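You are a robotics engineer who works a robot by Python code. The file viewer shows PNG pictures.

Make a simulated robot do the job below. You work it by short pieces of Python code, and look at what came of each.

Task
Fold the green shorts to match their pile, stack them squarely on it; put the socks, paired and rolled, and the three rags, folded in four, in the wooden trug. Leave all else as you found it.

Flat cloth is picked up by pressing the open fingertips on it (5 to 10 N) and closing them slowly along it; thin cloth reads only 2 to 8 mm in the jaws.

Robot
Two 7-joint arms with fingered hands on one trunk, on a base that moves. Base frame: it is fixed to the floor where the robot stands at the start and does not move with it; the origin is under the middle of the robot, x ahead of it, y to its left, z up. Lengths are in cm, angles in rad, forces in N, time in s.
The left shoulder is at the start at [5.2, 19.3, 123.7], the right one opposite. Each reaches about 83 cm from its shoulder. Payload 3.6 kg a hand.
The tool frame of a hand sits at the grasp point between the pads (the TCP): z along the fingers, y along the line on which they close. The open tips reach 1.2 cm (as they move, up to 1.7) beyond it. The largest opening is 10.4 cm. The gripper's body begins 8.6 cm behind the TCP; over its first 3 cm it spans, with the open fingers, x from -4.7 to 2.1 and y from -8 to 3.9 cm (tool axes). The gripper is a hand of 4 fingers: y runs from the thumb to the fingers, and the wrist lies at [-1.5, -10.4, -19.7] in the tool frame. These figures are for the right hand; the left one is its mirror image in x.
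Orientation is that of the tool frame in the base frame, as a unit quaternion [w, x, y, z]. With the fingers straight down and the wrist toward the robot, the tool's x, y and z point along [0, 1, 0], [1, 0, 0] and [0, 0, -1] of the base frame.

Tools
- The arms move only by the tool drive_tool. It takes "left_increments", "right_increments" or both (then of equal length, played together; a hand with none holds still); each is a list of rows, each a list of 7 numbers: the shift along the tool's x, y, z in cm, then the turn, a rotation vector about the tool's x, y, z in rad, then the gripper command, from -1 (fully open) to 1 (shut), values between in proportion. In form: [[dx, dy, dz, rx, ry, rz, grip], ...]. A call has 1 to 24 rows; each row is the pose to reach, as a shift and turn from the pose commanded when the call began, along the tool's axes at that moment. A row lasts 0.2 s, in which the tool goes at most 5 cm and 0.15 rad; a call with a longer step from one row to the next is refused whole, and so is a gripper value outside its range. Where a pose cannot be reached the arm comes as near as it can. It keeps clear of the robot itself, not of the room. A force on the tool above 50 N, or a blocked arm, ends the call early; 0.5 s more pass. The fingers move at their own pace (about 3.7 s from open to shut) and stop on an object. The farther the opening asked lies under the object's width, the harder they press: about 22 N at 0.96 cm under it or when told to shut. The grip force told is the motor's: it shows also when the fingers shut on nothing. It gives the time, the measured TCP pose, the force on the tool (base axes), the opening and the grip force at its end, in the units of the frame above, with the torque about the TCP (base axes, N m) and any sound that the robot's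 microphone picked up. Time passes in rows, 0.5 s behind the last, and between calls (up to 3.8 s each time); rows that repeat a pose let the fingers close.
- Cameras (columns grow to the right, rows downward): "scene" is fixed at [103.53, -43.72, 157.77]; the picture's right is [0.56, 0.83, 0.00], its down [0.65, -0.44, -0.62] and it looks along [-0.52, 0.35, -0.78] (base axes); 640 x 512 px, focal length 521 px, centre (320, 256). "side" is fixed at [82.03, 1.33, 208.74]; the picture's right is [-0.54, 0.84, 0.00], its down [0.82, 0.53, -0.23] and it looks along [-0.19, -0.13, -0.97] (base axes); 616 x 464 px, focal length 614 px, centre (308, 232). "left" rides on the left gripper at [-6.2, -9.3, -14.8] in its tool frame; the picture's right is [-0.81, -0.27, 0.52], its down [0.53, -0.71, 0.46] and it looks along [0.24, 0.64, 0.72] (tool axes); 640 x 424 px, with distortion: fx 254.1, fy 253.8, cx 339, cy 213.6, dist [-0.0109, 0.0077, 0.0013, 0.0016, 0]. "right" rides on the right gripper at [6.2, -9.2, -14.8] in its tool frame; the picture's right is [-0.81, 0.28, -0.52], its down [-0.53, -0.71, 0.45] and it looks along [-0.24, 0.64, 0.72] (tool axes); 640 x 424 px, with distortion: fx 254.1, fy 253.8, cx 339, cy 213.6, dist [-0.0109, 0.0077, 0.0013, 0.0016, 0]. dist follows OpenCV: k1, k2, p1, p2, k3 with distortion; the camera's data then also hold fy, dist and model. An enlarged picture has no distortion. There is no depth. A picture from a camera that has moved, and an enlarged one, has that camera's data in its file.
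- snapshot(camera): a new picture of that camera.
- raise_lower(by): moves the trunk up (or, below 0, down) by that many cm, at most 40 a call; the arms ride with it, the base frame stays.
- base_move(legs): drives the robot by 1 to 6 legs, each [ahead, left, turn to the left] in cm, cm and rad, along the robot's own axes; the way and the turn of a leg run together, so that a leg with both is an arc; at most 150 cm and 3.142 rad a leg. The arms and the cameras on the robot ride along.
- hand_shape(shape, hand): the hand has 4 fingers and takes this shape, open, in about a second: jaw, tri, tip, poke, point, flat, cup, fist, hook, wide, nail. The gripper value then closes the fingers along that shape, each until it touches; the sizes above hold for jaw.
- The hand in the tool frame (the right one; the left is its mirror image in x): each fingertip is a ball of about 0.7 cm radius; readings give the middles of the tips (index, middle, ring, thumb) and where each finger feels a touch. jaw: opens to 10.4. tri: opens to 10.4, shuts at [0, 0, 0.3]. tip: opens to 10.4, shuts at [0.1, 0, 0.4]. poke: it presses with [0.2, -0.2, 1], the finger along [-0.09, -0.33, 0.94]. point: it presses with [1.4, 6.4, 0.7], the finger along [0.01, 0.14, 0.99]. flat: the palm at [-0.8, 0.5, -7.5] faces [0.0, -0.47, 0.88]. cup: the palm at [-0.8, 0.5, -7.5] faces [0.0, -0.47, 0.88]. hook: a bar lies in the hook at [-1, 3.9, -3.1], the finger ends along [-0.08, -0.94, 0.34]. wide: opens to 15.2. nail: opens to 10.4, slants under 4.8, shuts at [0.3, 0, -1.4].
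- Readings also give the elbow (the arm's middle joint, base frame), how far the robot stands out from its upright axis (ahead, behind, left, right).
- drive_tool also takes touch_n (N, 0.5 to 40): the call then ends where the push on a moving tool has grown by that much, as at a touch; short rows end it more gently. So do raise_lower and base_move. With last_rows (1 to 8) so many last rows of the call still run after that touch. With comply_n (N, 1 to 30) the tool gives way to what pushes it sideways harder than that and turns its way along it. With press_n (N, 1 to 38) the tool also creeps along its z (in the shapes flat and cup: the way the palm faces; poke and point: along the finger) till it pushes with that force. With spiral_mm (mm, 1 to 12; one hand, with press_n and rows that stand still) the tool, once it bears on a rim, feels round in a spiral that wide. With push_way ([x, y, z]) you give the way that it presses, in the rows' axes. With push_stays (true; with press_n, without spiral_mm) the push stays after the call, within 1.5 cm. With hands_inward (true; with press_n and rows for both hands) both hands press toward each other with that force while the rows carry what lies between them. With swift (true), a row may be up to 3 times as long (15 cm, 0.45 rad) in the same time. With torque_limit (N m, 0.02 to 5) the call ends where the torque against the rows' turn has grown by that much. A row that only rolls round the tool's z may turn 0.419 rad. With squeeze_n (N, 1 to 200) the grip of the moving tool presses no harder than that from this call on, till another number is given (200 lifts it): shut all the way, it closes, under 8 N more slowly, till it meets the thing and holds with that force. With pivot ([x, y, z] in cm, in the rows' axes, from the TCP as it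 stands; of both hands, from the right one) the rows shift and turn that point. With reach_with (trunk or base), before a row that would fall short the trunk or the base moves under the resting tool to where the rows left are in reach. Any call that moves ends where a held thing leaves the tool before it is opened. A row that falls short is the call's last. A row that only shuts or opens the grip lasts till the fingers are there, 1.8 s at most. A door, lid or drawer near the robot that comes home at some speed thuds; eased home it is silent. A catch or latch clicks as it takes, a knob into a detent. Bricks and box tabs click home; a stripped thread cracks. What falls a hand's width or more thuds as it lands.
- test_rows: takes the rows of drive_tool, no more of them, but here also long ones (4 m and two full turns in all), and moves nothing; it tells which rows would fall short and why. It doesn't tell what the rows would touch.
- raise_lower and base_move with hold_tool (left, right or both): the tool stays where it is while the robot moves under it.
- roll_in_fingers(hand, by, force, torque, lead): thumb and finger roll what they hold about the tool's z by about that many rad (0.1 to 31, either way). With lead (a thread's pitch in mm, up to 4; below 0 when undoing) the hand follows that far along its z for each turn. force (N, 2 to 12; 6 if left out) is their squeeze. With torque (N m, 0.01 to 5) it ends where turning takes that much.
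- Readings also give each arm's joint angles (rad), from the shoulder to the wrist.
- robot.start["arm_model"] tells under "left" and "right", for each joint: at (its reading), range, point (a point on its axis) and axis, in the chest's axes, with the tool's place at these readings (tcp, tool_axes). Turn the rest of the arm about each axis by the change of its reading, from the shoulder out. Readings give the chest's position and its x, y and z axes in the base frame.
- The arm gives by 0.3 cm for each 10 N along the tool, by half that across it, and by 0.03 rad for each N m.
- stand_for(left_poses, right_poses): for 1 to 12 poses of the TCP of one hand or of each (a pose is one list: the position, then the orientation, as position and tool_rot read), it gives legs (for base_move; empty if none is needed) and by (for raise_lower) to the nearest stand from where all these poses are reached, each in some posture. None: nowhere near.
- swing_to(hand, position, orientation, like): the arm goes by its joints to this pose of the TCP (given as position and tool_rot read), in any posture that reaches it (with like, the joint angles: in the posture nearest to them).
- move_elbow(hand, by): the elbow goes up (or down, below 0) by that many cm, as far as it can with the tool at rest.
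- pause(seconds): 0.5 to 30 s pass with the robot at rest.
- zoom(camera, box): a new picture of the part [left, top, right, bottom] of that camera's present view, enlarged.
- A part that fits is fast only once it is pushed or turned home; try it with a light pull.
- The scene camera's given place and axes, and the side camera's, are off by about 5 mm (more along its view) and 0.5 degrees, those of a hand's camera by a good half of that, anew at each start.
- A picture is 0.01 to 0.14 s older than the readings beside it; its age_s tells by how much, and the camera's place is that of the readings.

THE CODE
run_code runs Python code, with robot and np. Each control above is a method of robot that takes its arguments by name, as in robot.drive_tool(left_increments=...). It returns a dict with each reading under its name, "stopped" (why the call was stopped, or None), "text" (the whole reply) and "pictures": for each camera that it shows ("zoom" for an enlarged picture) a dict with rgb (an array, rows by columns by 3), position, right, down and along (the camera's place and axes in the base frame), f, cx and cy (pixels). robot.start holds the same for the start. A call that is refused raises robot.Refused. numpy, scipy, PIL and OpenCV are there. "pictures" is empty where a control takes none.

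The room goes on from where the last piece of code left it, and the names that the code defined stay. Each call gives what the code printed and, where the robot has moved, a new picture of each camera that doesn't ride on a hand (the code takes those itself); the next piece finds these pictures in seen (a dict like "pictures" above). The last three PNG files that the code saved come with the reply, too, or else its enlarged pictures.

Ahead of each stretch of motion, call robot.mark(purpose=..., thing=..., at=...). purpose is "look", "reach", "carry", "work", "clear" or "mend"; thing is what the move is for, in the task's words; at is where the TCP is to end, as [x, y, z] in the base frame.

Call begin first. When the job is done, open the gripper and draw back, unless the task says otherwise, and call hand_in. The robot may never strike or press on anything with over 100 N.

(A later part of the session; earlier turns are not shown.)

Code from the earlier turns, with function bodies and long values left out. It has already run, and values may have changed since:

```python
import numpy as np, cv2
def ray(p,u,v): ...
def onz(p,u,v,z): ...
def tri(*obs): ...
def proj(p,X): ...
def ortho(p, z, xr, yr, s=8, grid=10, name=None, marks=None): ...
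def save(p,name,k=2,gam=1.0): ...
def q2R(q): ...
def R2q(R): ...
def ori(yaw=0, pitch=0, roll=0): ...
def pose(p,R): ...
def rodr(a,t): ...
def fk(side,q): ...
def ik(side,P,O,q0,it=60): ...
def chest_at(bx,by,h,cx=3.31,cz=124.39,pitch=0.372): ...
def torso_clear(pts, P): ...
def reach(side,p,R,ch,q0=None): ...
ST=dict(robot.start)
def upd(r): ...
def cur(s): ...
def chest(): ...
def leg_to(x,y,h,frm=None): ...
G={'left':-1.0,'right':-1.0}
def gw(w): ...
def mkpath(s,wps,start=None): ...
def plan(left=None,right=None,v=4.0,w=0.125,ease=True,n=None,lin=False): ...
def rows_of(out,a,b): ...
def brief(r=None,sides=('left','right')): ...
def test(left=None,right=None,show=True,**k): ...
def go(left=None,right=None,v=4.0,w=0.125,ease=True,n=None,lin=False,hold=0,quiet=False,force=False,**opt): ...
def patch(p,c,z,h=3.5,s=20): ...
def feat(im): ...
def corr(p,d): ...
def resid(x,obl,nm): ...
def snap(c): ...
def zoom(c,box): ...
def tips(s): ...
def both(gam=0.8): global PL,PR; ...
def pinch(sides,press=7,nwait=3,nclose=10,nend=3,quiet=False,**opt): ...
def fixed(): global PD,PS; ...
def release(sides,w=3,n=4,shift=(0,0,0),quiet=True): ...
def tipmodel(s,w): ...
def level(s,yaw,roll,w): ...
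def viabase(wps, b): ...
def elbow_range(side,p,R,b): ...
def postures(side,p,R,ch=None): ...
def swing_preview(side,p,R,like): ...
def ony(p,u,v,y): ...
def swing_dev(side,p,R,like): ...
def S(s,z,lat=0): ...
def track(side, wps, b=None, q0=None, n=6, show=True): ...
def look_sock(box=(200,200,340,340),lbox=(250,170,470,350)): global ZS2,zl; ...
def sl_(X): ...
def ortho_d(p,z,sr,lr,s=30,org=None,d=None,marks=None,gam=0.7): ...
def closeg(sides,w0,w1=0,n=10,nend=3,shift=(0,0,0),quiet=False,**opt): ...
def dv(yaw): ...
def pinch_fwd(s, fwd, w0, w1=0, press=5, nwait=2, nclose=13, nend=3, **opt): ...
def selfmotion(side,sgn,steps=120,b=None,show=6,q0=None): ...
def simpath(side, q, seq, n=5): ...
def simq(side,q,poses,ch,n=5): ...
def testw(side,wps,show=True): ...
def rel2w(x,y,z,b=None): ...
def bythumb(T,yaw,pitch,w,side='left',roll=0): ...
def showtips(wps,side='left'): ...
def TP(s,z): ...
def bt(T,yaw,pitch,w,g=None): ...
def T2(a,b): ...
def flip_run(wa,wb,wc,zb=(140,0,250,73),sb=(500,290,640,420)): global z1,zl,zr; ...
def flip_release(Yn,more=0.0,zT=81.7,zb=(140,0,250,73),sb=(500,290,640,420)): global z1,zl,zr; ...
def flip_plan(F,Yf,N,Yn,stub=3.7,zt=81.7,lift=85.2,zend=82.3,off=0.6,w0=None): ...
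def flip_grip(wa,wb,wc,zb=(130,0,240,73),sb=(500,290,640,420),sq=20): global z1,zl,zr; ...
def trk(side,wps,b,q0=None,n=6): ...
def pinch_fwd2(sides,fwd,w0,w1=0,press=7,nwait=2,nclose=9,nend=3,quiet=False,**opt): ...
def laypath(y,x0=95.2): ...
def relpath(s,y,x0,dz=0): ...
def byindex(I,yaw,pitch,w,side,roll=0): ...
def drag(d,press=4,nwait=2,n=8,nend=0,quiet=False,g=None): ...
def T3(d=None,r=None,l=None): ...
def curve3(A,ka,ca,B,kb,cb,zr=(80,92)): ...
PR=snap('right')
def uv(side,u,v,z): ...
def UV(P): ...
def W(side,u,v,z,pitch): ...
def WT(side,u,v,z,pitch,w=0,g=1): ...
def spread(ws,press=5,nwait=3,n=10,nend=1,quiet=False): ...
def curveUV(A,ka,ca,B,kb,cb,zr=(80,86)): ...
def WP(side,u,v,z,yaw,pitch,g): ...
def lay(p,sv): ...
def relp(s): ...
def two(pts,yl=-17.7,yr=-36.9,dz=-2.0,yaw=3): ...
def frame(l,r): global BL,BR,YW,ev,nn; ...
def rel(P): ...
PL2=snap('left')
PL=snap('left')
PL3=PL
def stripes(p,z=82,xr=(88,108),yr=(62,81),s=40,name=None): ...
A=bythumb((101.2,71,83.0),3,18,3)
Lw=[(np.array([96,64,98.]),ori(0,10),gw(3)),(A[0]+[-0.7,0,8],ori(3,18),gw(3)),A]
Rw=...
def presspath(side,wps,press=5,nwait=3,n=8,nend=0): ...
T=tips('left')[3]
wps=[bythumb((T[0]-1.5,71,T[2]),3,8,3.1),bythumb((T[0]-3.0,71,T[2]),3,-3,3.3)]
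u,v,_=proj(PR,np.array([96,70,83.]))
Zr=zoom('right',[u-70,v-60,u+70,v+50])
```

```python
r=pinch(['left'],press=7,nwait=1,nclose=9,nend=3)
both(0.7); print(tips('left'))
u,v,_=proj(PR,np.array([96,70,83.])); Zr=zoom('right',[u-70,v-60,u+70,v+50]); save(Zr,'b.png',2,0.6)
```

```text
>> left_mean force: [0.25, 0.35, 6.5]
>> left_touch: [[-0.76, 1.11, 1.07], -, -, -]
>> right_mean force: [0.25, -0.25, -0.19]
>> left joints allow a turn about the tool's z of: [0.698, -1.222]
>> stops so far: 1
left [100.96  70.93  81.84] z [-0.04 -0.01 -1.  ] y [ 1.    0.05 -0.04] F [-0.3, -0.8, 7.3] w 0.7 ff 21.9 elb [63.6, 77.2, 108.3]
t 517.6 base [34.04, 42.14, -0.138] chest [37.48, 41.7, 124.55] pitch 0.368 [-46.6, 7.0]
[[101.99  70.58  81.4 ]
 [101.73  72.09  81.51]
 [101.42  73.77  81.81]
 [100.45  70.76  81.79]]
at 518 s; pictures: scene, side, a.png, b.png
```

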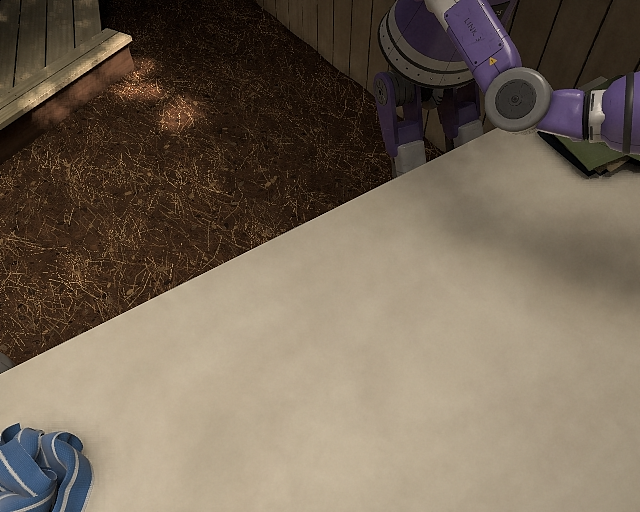

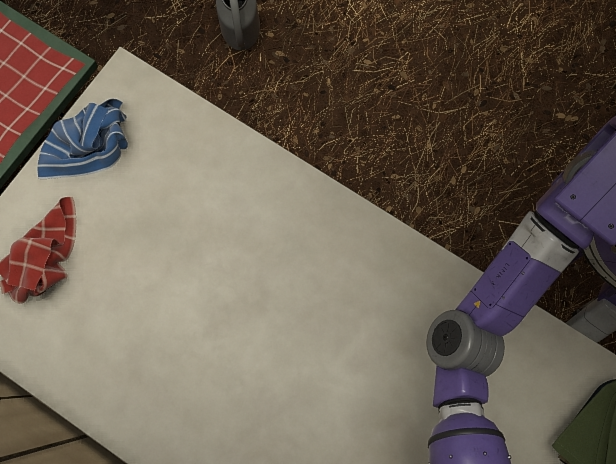

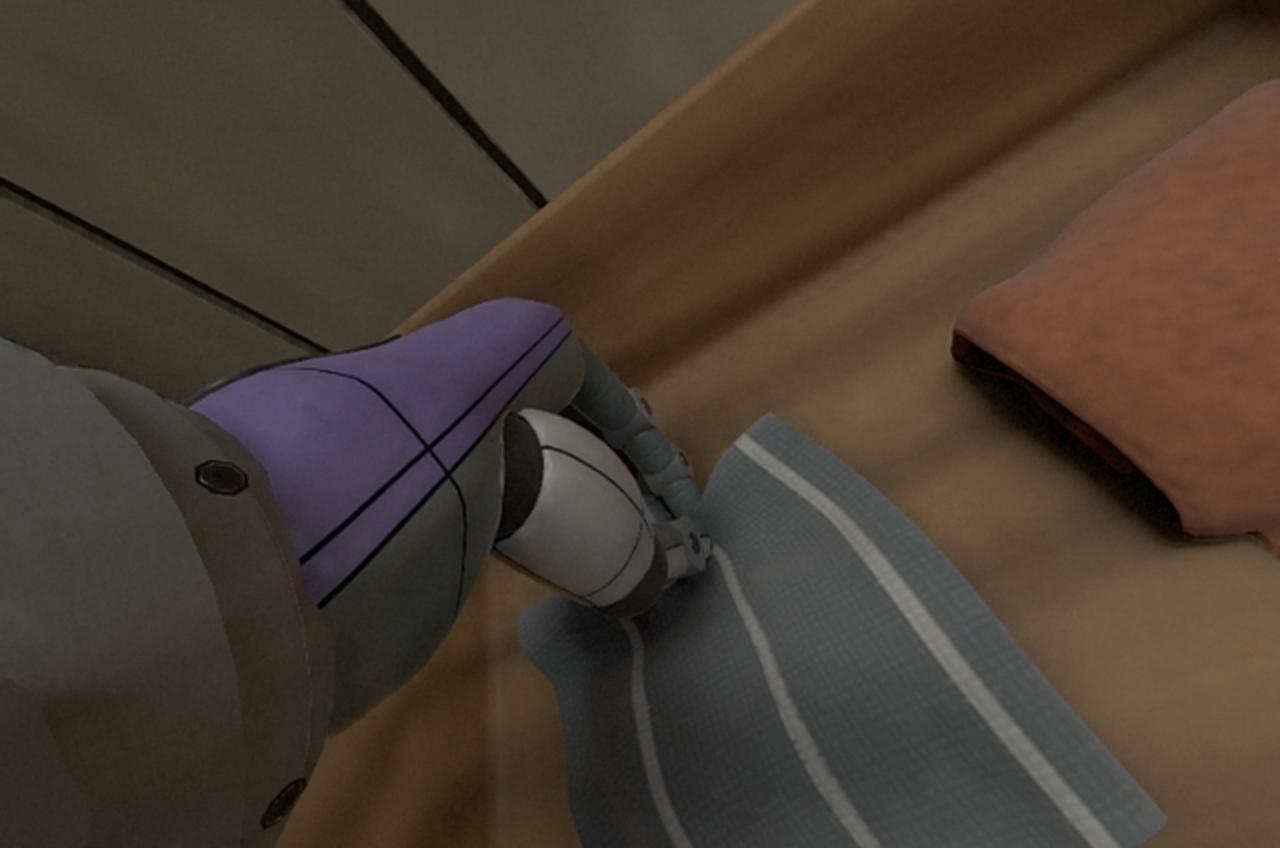

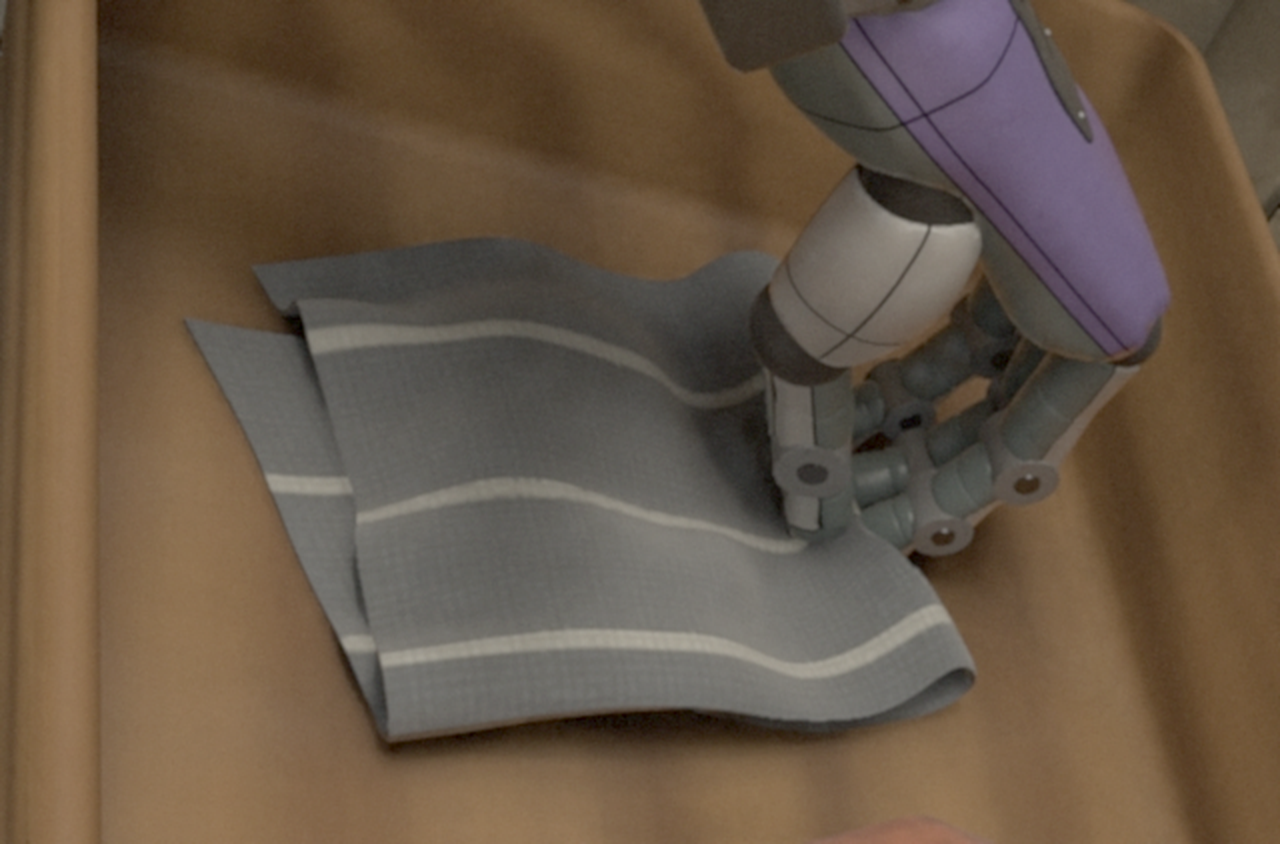

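```python
pl,Rl=cur('left')
L=[(pl+[-0.2,0,2],ori(3,-4),1),(np.array([98,71,89.5]),ori(0,-8),1),(np.array([93.5,71,95.]),ori(-5,-13),1),(np.array([91,71,97.]),ori(-8,-16),1)]
robot.mark(purpose='mend',thing='grey rag, lift to free the tucked end',at=L[-1][0].tolist())
r=go(L,v=2)
both(0.7)
u,v,_=proj(PR,np.array([92,70,88.])); Zr=zoom('right',[u-80,v-70,u+80,v+70]); save(Zr,'b.png',2,0.6)
```

```text
>> left joints allow a turn about the tool's z of: [1.396, -2.269]
>> stops so far: 1
left [90.96 71.1  96.67] z [-0.27  0.04 -0.96] y [ 0.95 -0.13 -0.28] F [0.1, 0.2, 0.4] w 0.09 ff 22.6 elb [60.2, 84.5, 115.0]
t 520.2 base [34.04, 42.14, -0.138] chest [37.48, 41.76, 124.71] pitch 0.365 [-46.6, 7.0]
at 521 s; pictures: scene, side, a.png, b.png
```

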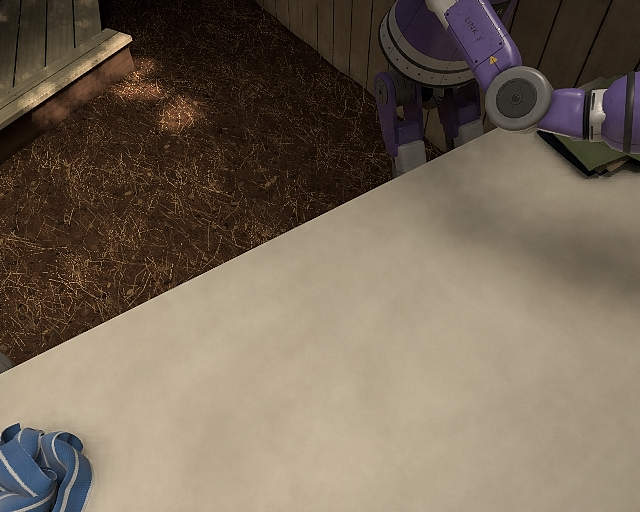

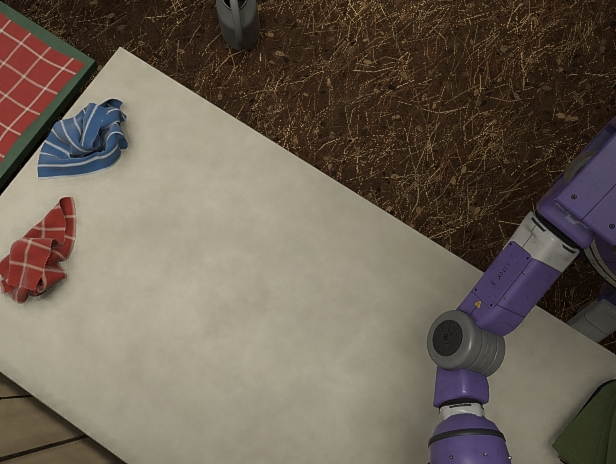

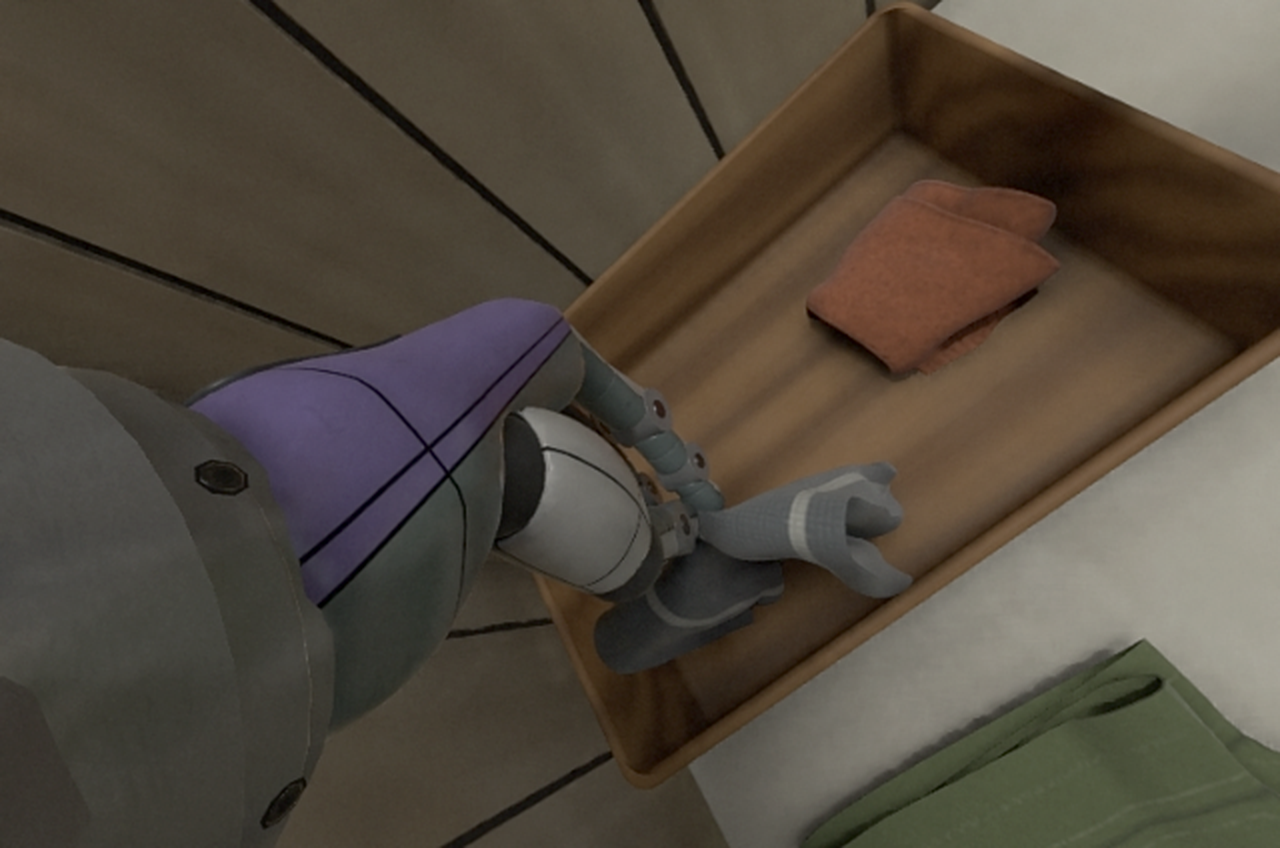

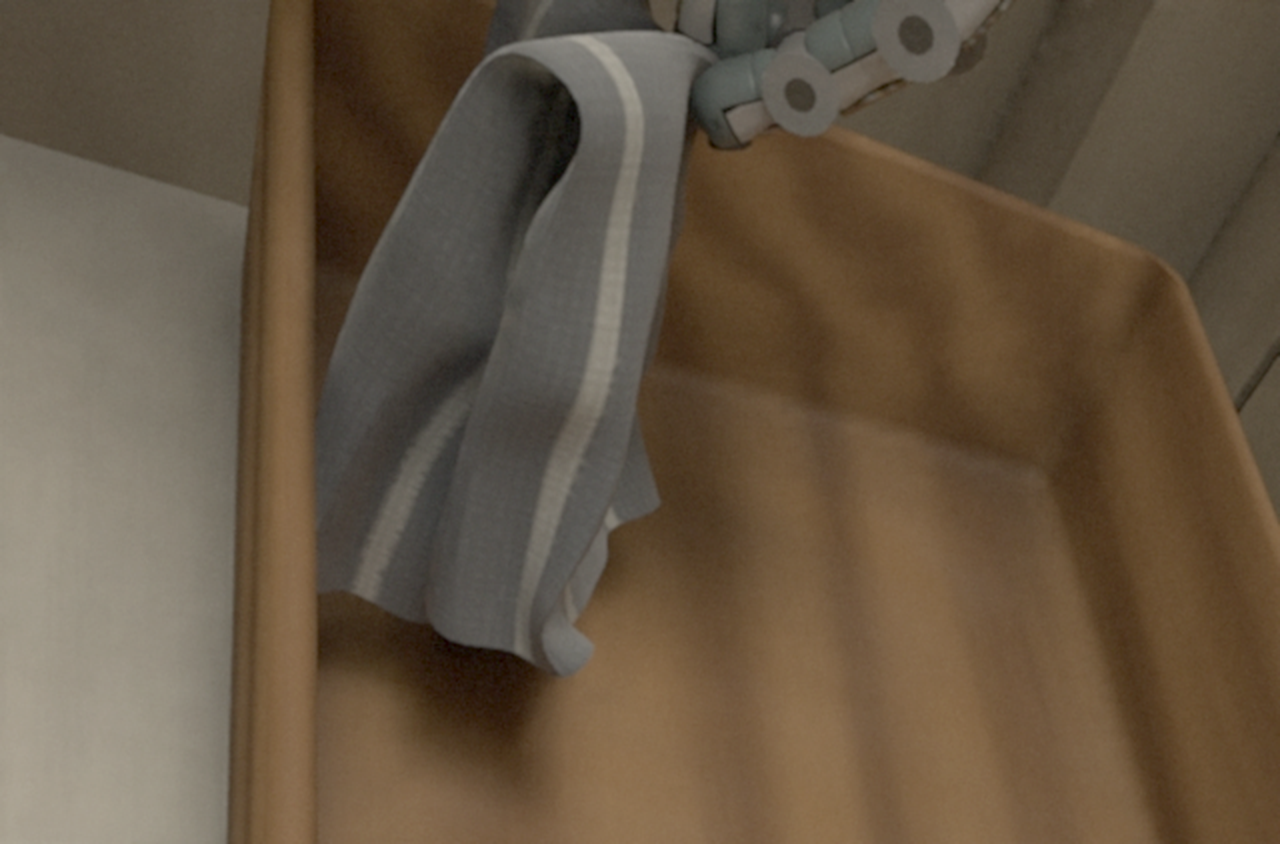

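```python
print(tips('left'), ST['left_fingertips'])
Zl=zoom('left',[280,195,480,355]); save(Zl,'a.png',2,0.55)
u,v,_=proj(PR,np.array([91,70,93.])); Zr2=zoom('right',[u-70,v-60,u+70,v+90]); save(Zr2,'b.png',2,0.55)
```

```text
[[91.41 69.95 96.06]
 [91.38 72.15 96.34]
 [91.56 73.85 96.51]
 [91.37 70.99 96.78]] [[-1.08, 0.75, 0.42], [1.1, 0.35, 0.24], [2.81, 0.25, 0.1], [-0.05, 0.37, -0.22]]
at 521 s; pictures: a.png, b.png
```

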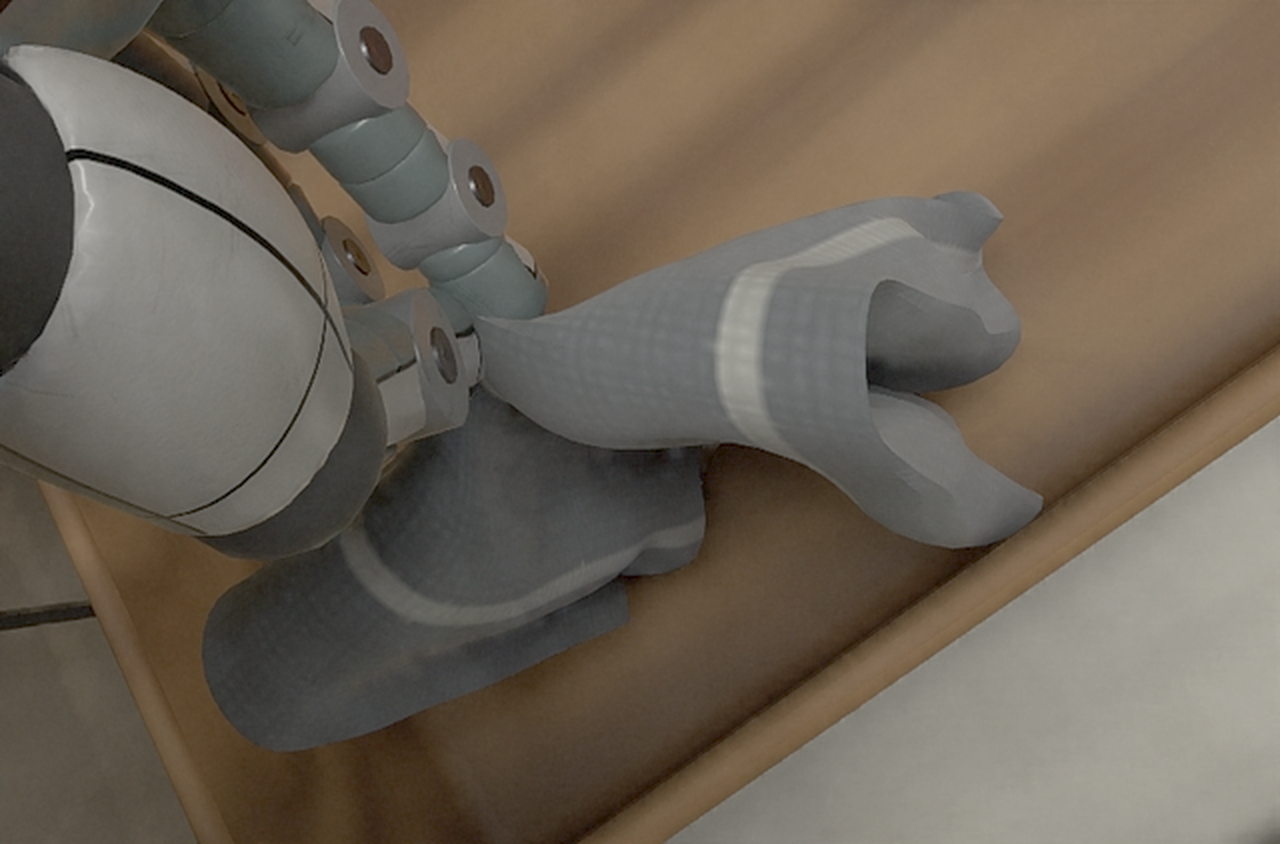

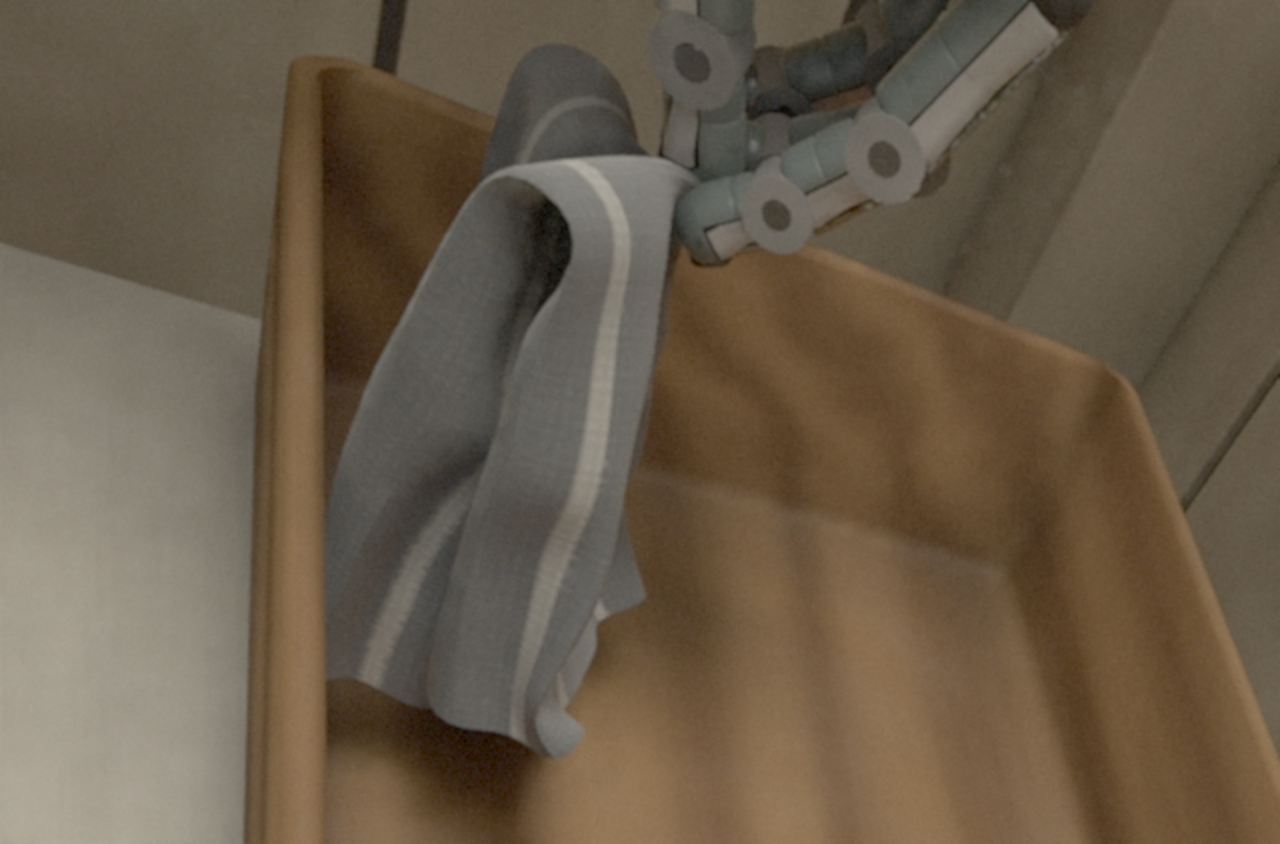

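```python
pl,Rl=cur('left')
for nme,a,b in [('ridge R',(868,340),(520,178)),('ridge L',(205,640),(555,48)),('fing fold corner',(1018,335),(432,700)),('pleat',(1000,217),(580,738)),('pleat2',(945,197),(548,700)),('stripe end',(918,235),(520,738))]:
    P,e=tri((Zl,a[0]/2,a[1]/2),(Zr2,b[0]/2,b[1]/2)); print(nme,P,e,(P-pl).round(1),np.linalg.norm(P-pl).round(1))
for z in (83,84,85): print(z,onz(Zr2,643/2,600/2,z).round(1),onz(Zl,1042/2,500/2,z).round(1),onz(Zl,627/2,620/2,z).round(1))
```

```text
ridge R [87.63 66.39 97.61] [0.2, 0.2] [-3.3 -4.7  0.9] 5.8
ridge L [89.99 77.16 94.88] [0.59, 0.59] [-1.   6.1 -1.8] 6.4
fing fold corner [87.85 64.72 86.12] [0.1, 0.1] [ -3.1  -6.4 -10.5] 12.7
pleat [90.12 63.5  86.99] [0.45, 0.45] [-0.8 -7.6 -9.7] 12.3
pleat2 [90.17 64.12 87.42] [0.31, 0.31] [-0.8 -7.  -9.2] 11.6
stripe end [90.2  64.88 85.21] [0.43, 0.43] [ -0.8  -6.2 -11.5] 13.1
83 [94.  72.9 83. ] [85.5 66.4 83. ] [88.3 75.  83. ]
84 [93.6 71.8 84. ] [85.5 66.4 84. ] [88.2 74.7 84. ]
85 [93.2 70.7 85. ] [85.5 66.3 85. ] [88.1 74.4 85. ]
at 521 s; pictures: none, as the robot has not moved
```

```python
Y0=72
L=[(np.array([88.7,Y0,95.7]),ori(-3,-21),1),(np.array([88.0,Y0,94.1]),ori(0,-22),1),(np.array([90.5,Y0,93.6]),ori(0,-22),1),(np.array([94.5,Y0,92.9]),ori(0,-20),1),(np.array([97,Y0,91.6]),ori(0,-18),1)]
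robot.mark(purpose='carry',thing='grey rag, folded in four',at=[102.3,Y0,83.2])
r=go(L,v=1.5)
both(0.6)
u,v,_=proj(PR,np.array([94,70,86.])); Zr=zoom('right',[u-80,v-70,u+80,v+60]); save(Zr,'b.png',2,0.55)
```

```text
>> left joints allow a turn about the tool's z of: [0.698, -1.396]
>> stops so far: 1
left [97.06 72.04 91.56] z [-0.31  0.   -0.95] y [ 0.95  0.   -0.31] F [0.2, 0.2, 0.1] w 0.0 ff 21.7 elb [64.9, 79.0, 113.0]
t 523.9 base [34.04, 42.14, -0.138] chest [37.49, 41.76, 124.71] pitch 0.365 [-46.6, 7.0]
at 524 s; pictures: scene, side, a.png, b.png
```

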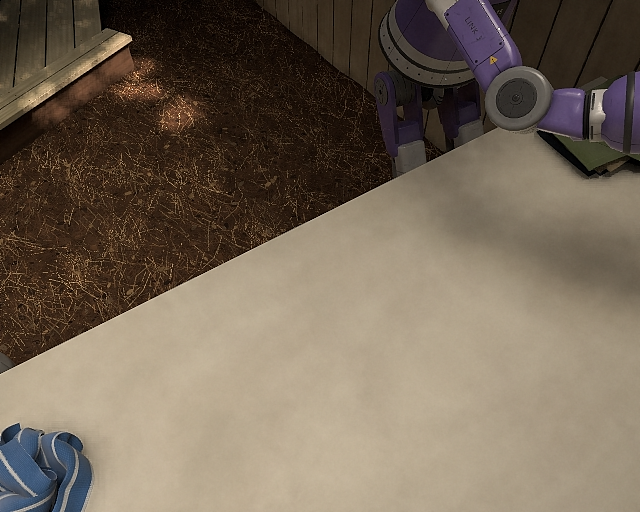

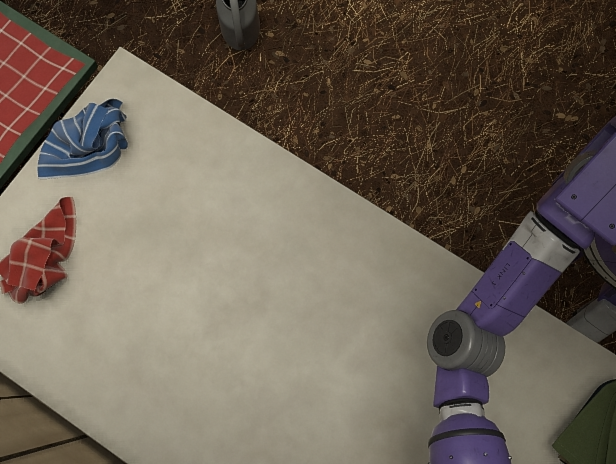

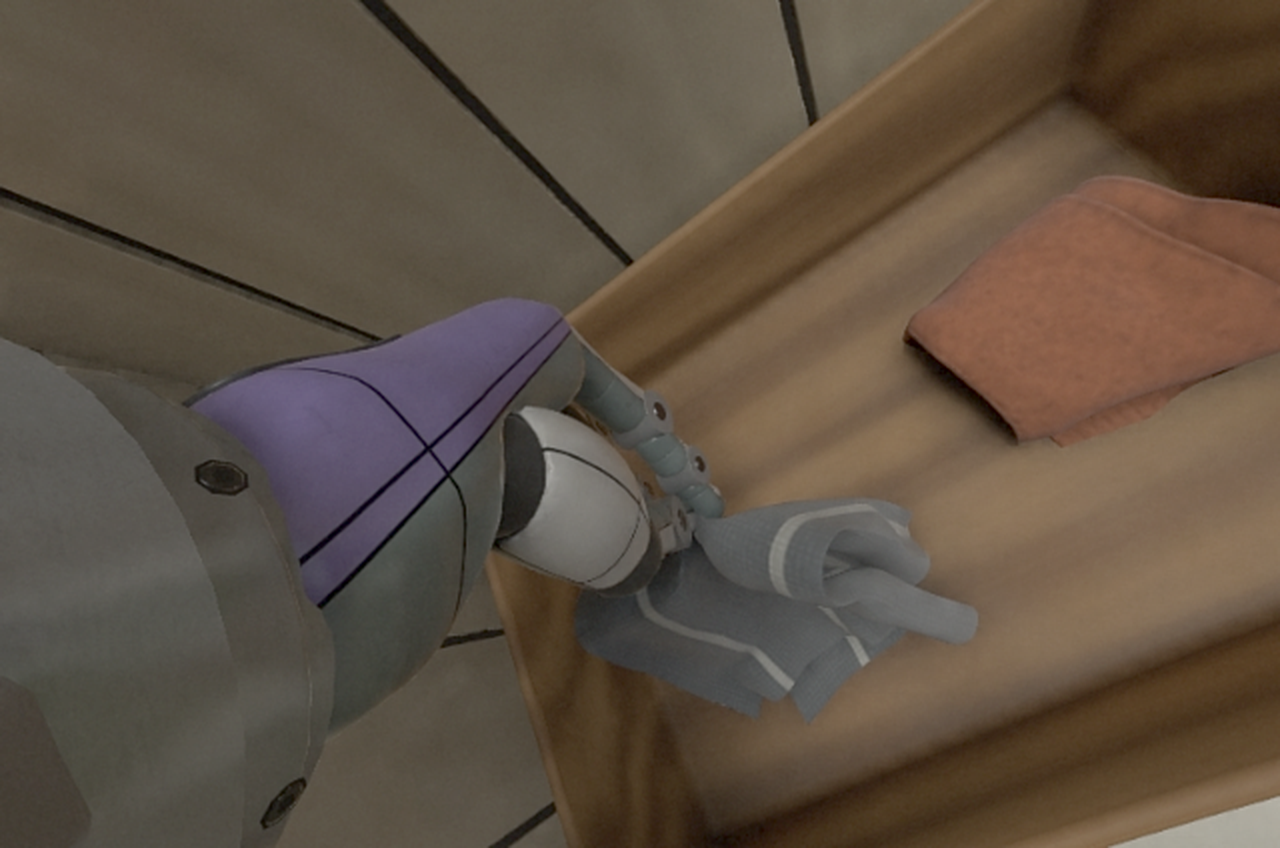

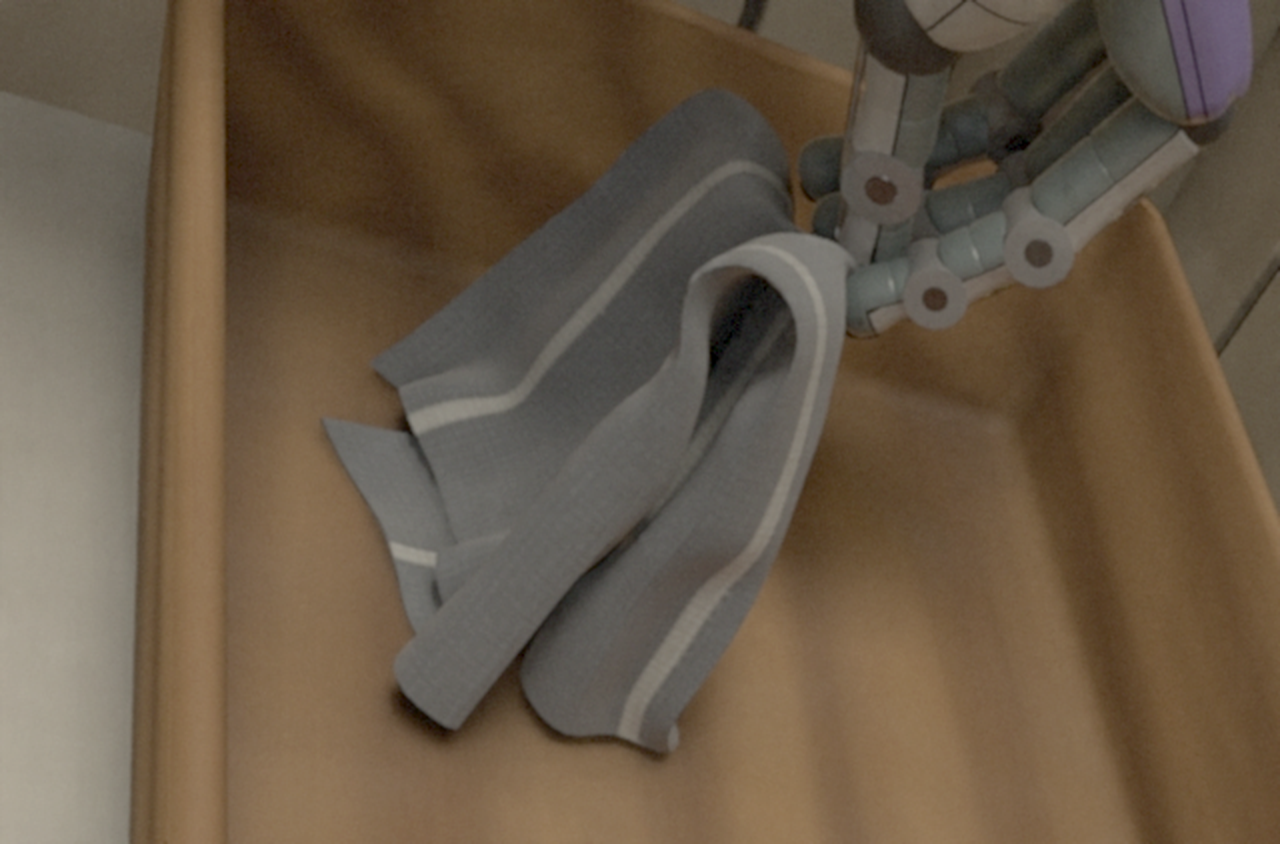

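```python
L=[(np.array([98.3,72.3,91.2]),ori(15,-14),1),(np.array([100,72.5,89.8]),ori(32,-10),1)]
track('left',L+[(np.array([102,72.5,84.]),ori(30,-5),1)])
r=go(L,v=1.2,w=0.09)
both(0.6)
u,v,_=proj(PR,np.array([96,70,85.])); Zr=zoom('right',[u-80,v-70,u+80,v+60]); save(Zr,'b.png',2,0.55)
```

```text
[98. 72. 91.] err 0.0 [ 1.32  0.82 -0.84  1.17  0.88 -1.3   0.61] elb [ 65.  79. 112.] marg 0.71
[100.  72.  90.] err 0.0 [ 1.32  0.76 -0.86  1.13  0.7  -1.31  0.94] elb [ 65.  77. 112.] marg 0.7
[102.  72.  84.] err 0.0 [ 1.27  0.67 -0.9   0.96  0.59 -1.09  0.95] elb [ 66.  75. 110.] marg 0.92
>> left joints allow a turn about the tool's z of: [1.222, -0.873]
>> stops so far: 1
left [100.01  72.53  89.79] z [-0.15 -0.1  -0.98] y [ 0.84  0.52 -0.18] F [0.1, 0.4, -0.1] w 0.0 ff 21.7 elb [65.4, 77.6, 111.8]
t 526.5 base [34.04, 42.14, -0.138] chest [37.54, 41.76, 124.59] pitch 0.368 [-46.6, 7.0]
at 527 s; pictures: scene, side, a.png, b.png
```

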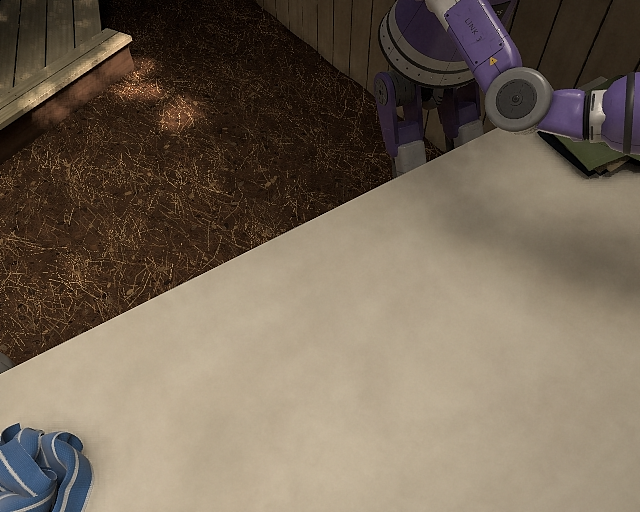

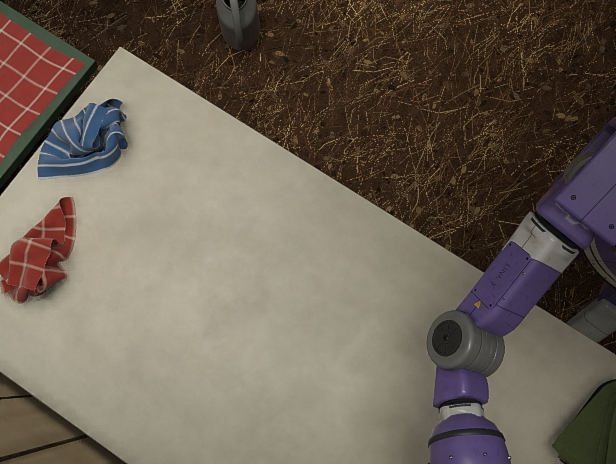

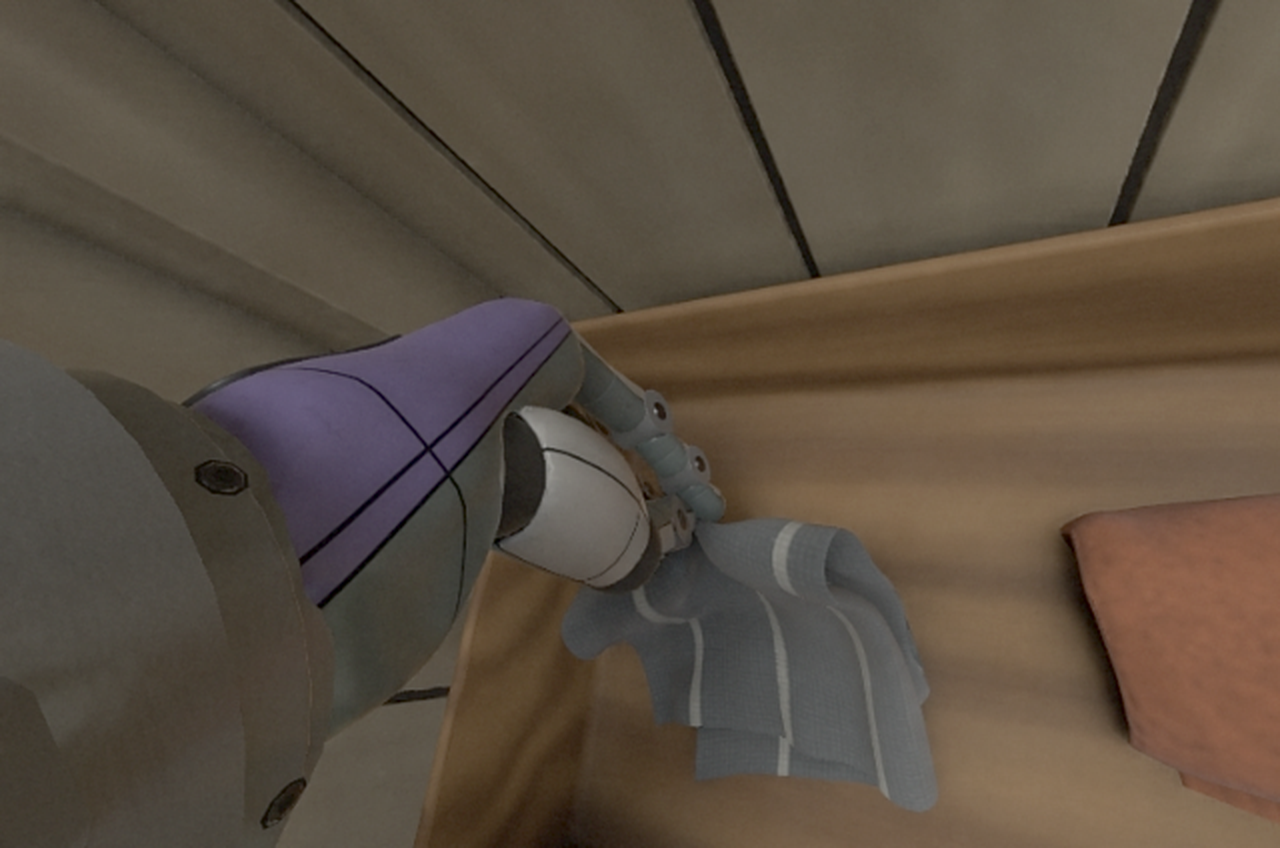

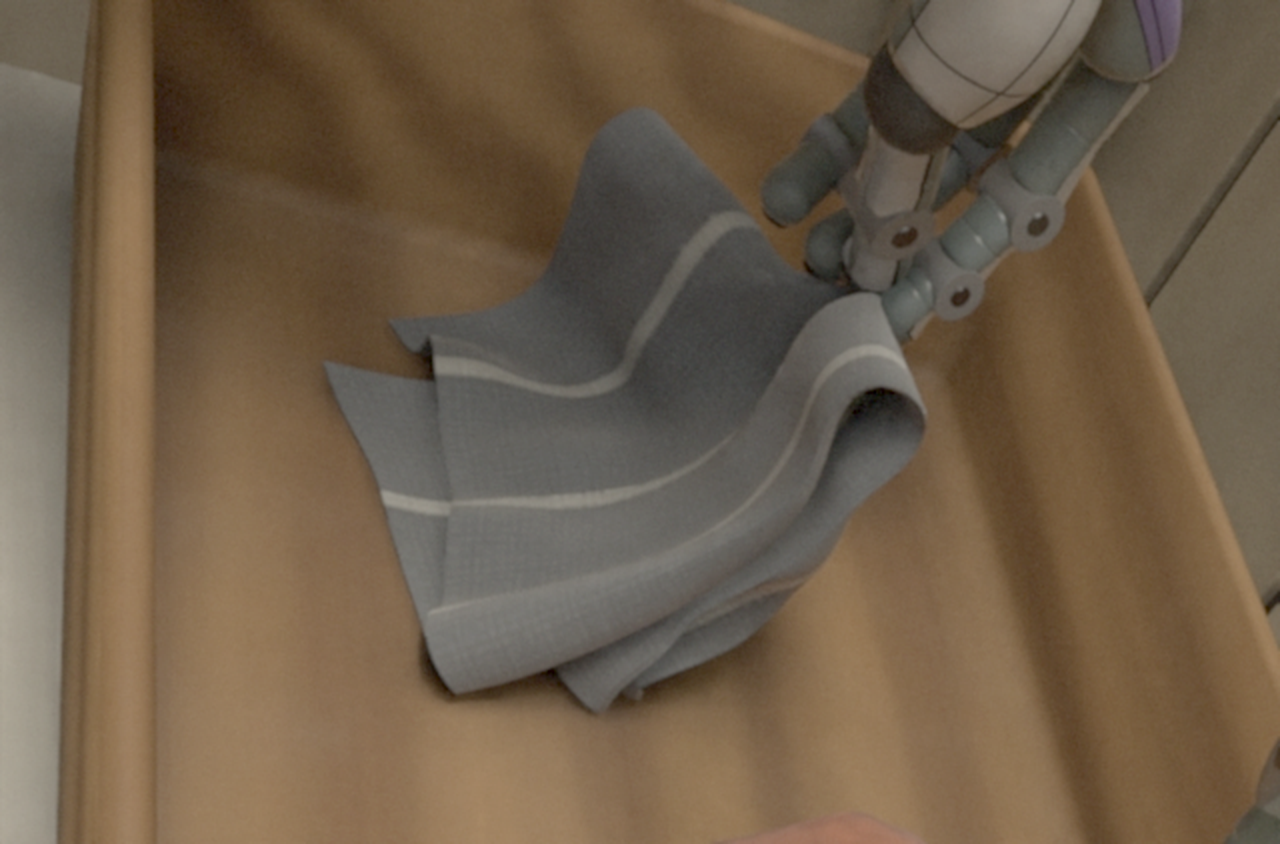

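```python
for nme,a,z in [('bottom fold corner',(598,710),81),('bottom pleat',(635,695),81),('top fold corner',(457,692),81),('2nd corner',(325,362),81),('top corner',(390,320),81.2),('2nd stripe',(383,497),81)]:
    print(nme,onz(Zr,a[0]/2,a[1]/2,z).round(1))
print(tri((Zr,890/2,390/2),(PL,835/2,530/2)),tri((Zr,640/2,110/2),(PL,565/2,640/2)))
print(tips('left'))
```

```text
bottom fold corner [95.5 65.2 81. ]
bottom pleat [96.5 65.8 81. ]
top fold corner [92.2 65.2 81. ]
2nd corner [90.  75.3 81. ]
top corner [91.6 77.2 81.2]
2nd stripe [91. 71. 81.]
(array([99.76, 67.24, 90.82]), [0.45, 0.45]) (array([95.62, 77.42, 89.15]), [0.0, 0.0])
[[101.11  71.97  89.25]
 [ 99.63  73.72  89.51]
 [ 98.56  74.89  89.76]
 [100.52  72.92  89.89]]
at 527 s; pictures: none, as the robot has not moved
```

```python
L=[(np.array([97,72.5,91.8]),ori(30,-14),1),(np.array([93.5,72.5,92.1]),ori(28,-18),1)]
robot.mark(purpose='mend',thing='grey rag, lower half back to the upper one',at=L[-1][0].tolist())
r=go(L,v=1.4)
both(0.6)
u,v,_=proj(PR,np.array([93,70,86.])); Zr=zoom('right',[u-80,v-70,u+80,v+60]); save(Zr,'b.png',2,0.55)
```

```text
>> left joints allow a turn about the tool's z of: [1.571, -1.396]
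>> stops so far: 1
left [93.48 72.5  92.13] z [-0.28 -0.14 -0.95] y [ 0.84  0.45 -0.31] F [0.1, 0.9, 0.4] w 0.0 ff 21.9 elb [62.3, 81.7, 112.6]
t 528.6 base [34.04, 42.14, -0.138] chest [37.54, 41.75, 124.59] pitch 0.368 [-46.6, 7.0]
at 529 s; pictures: scene, side, a.png, b.png
```

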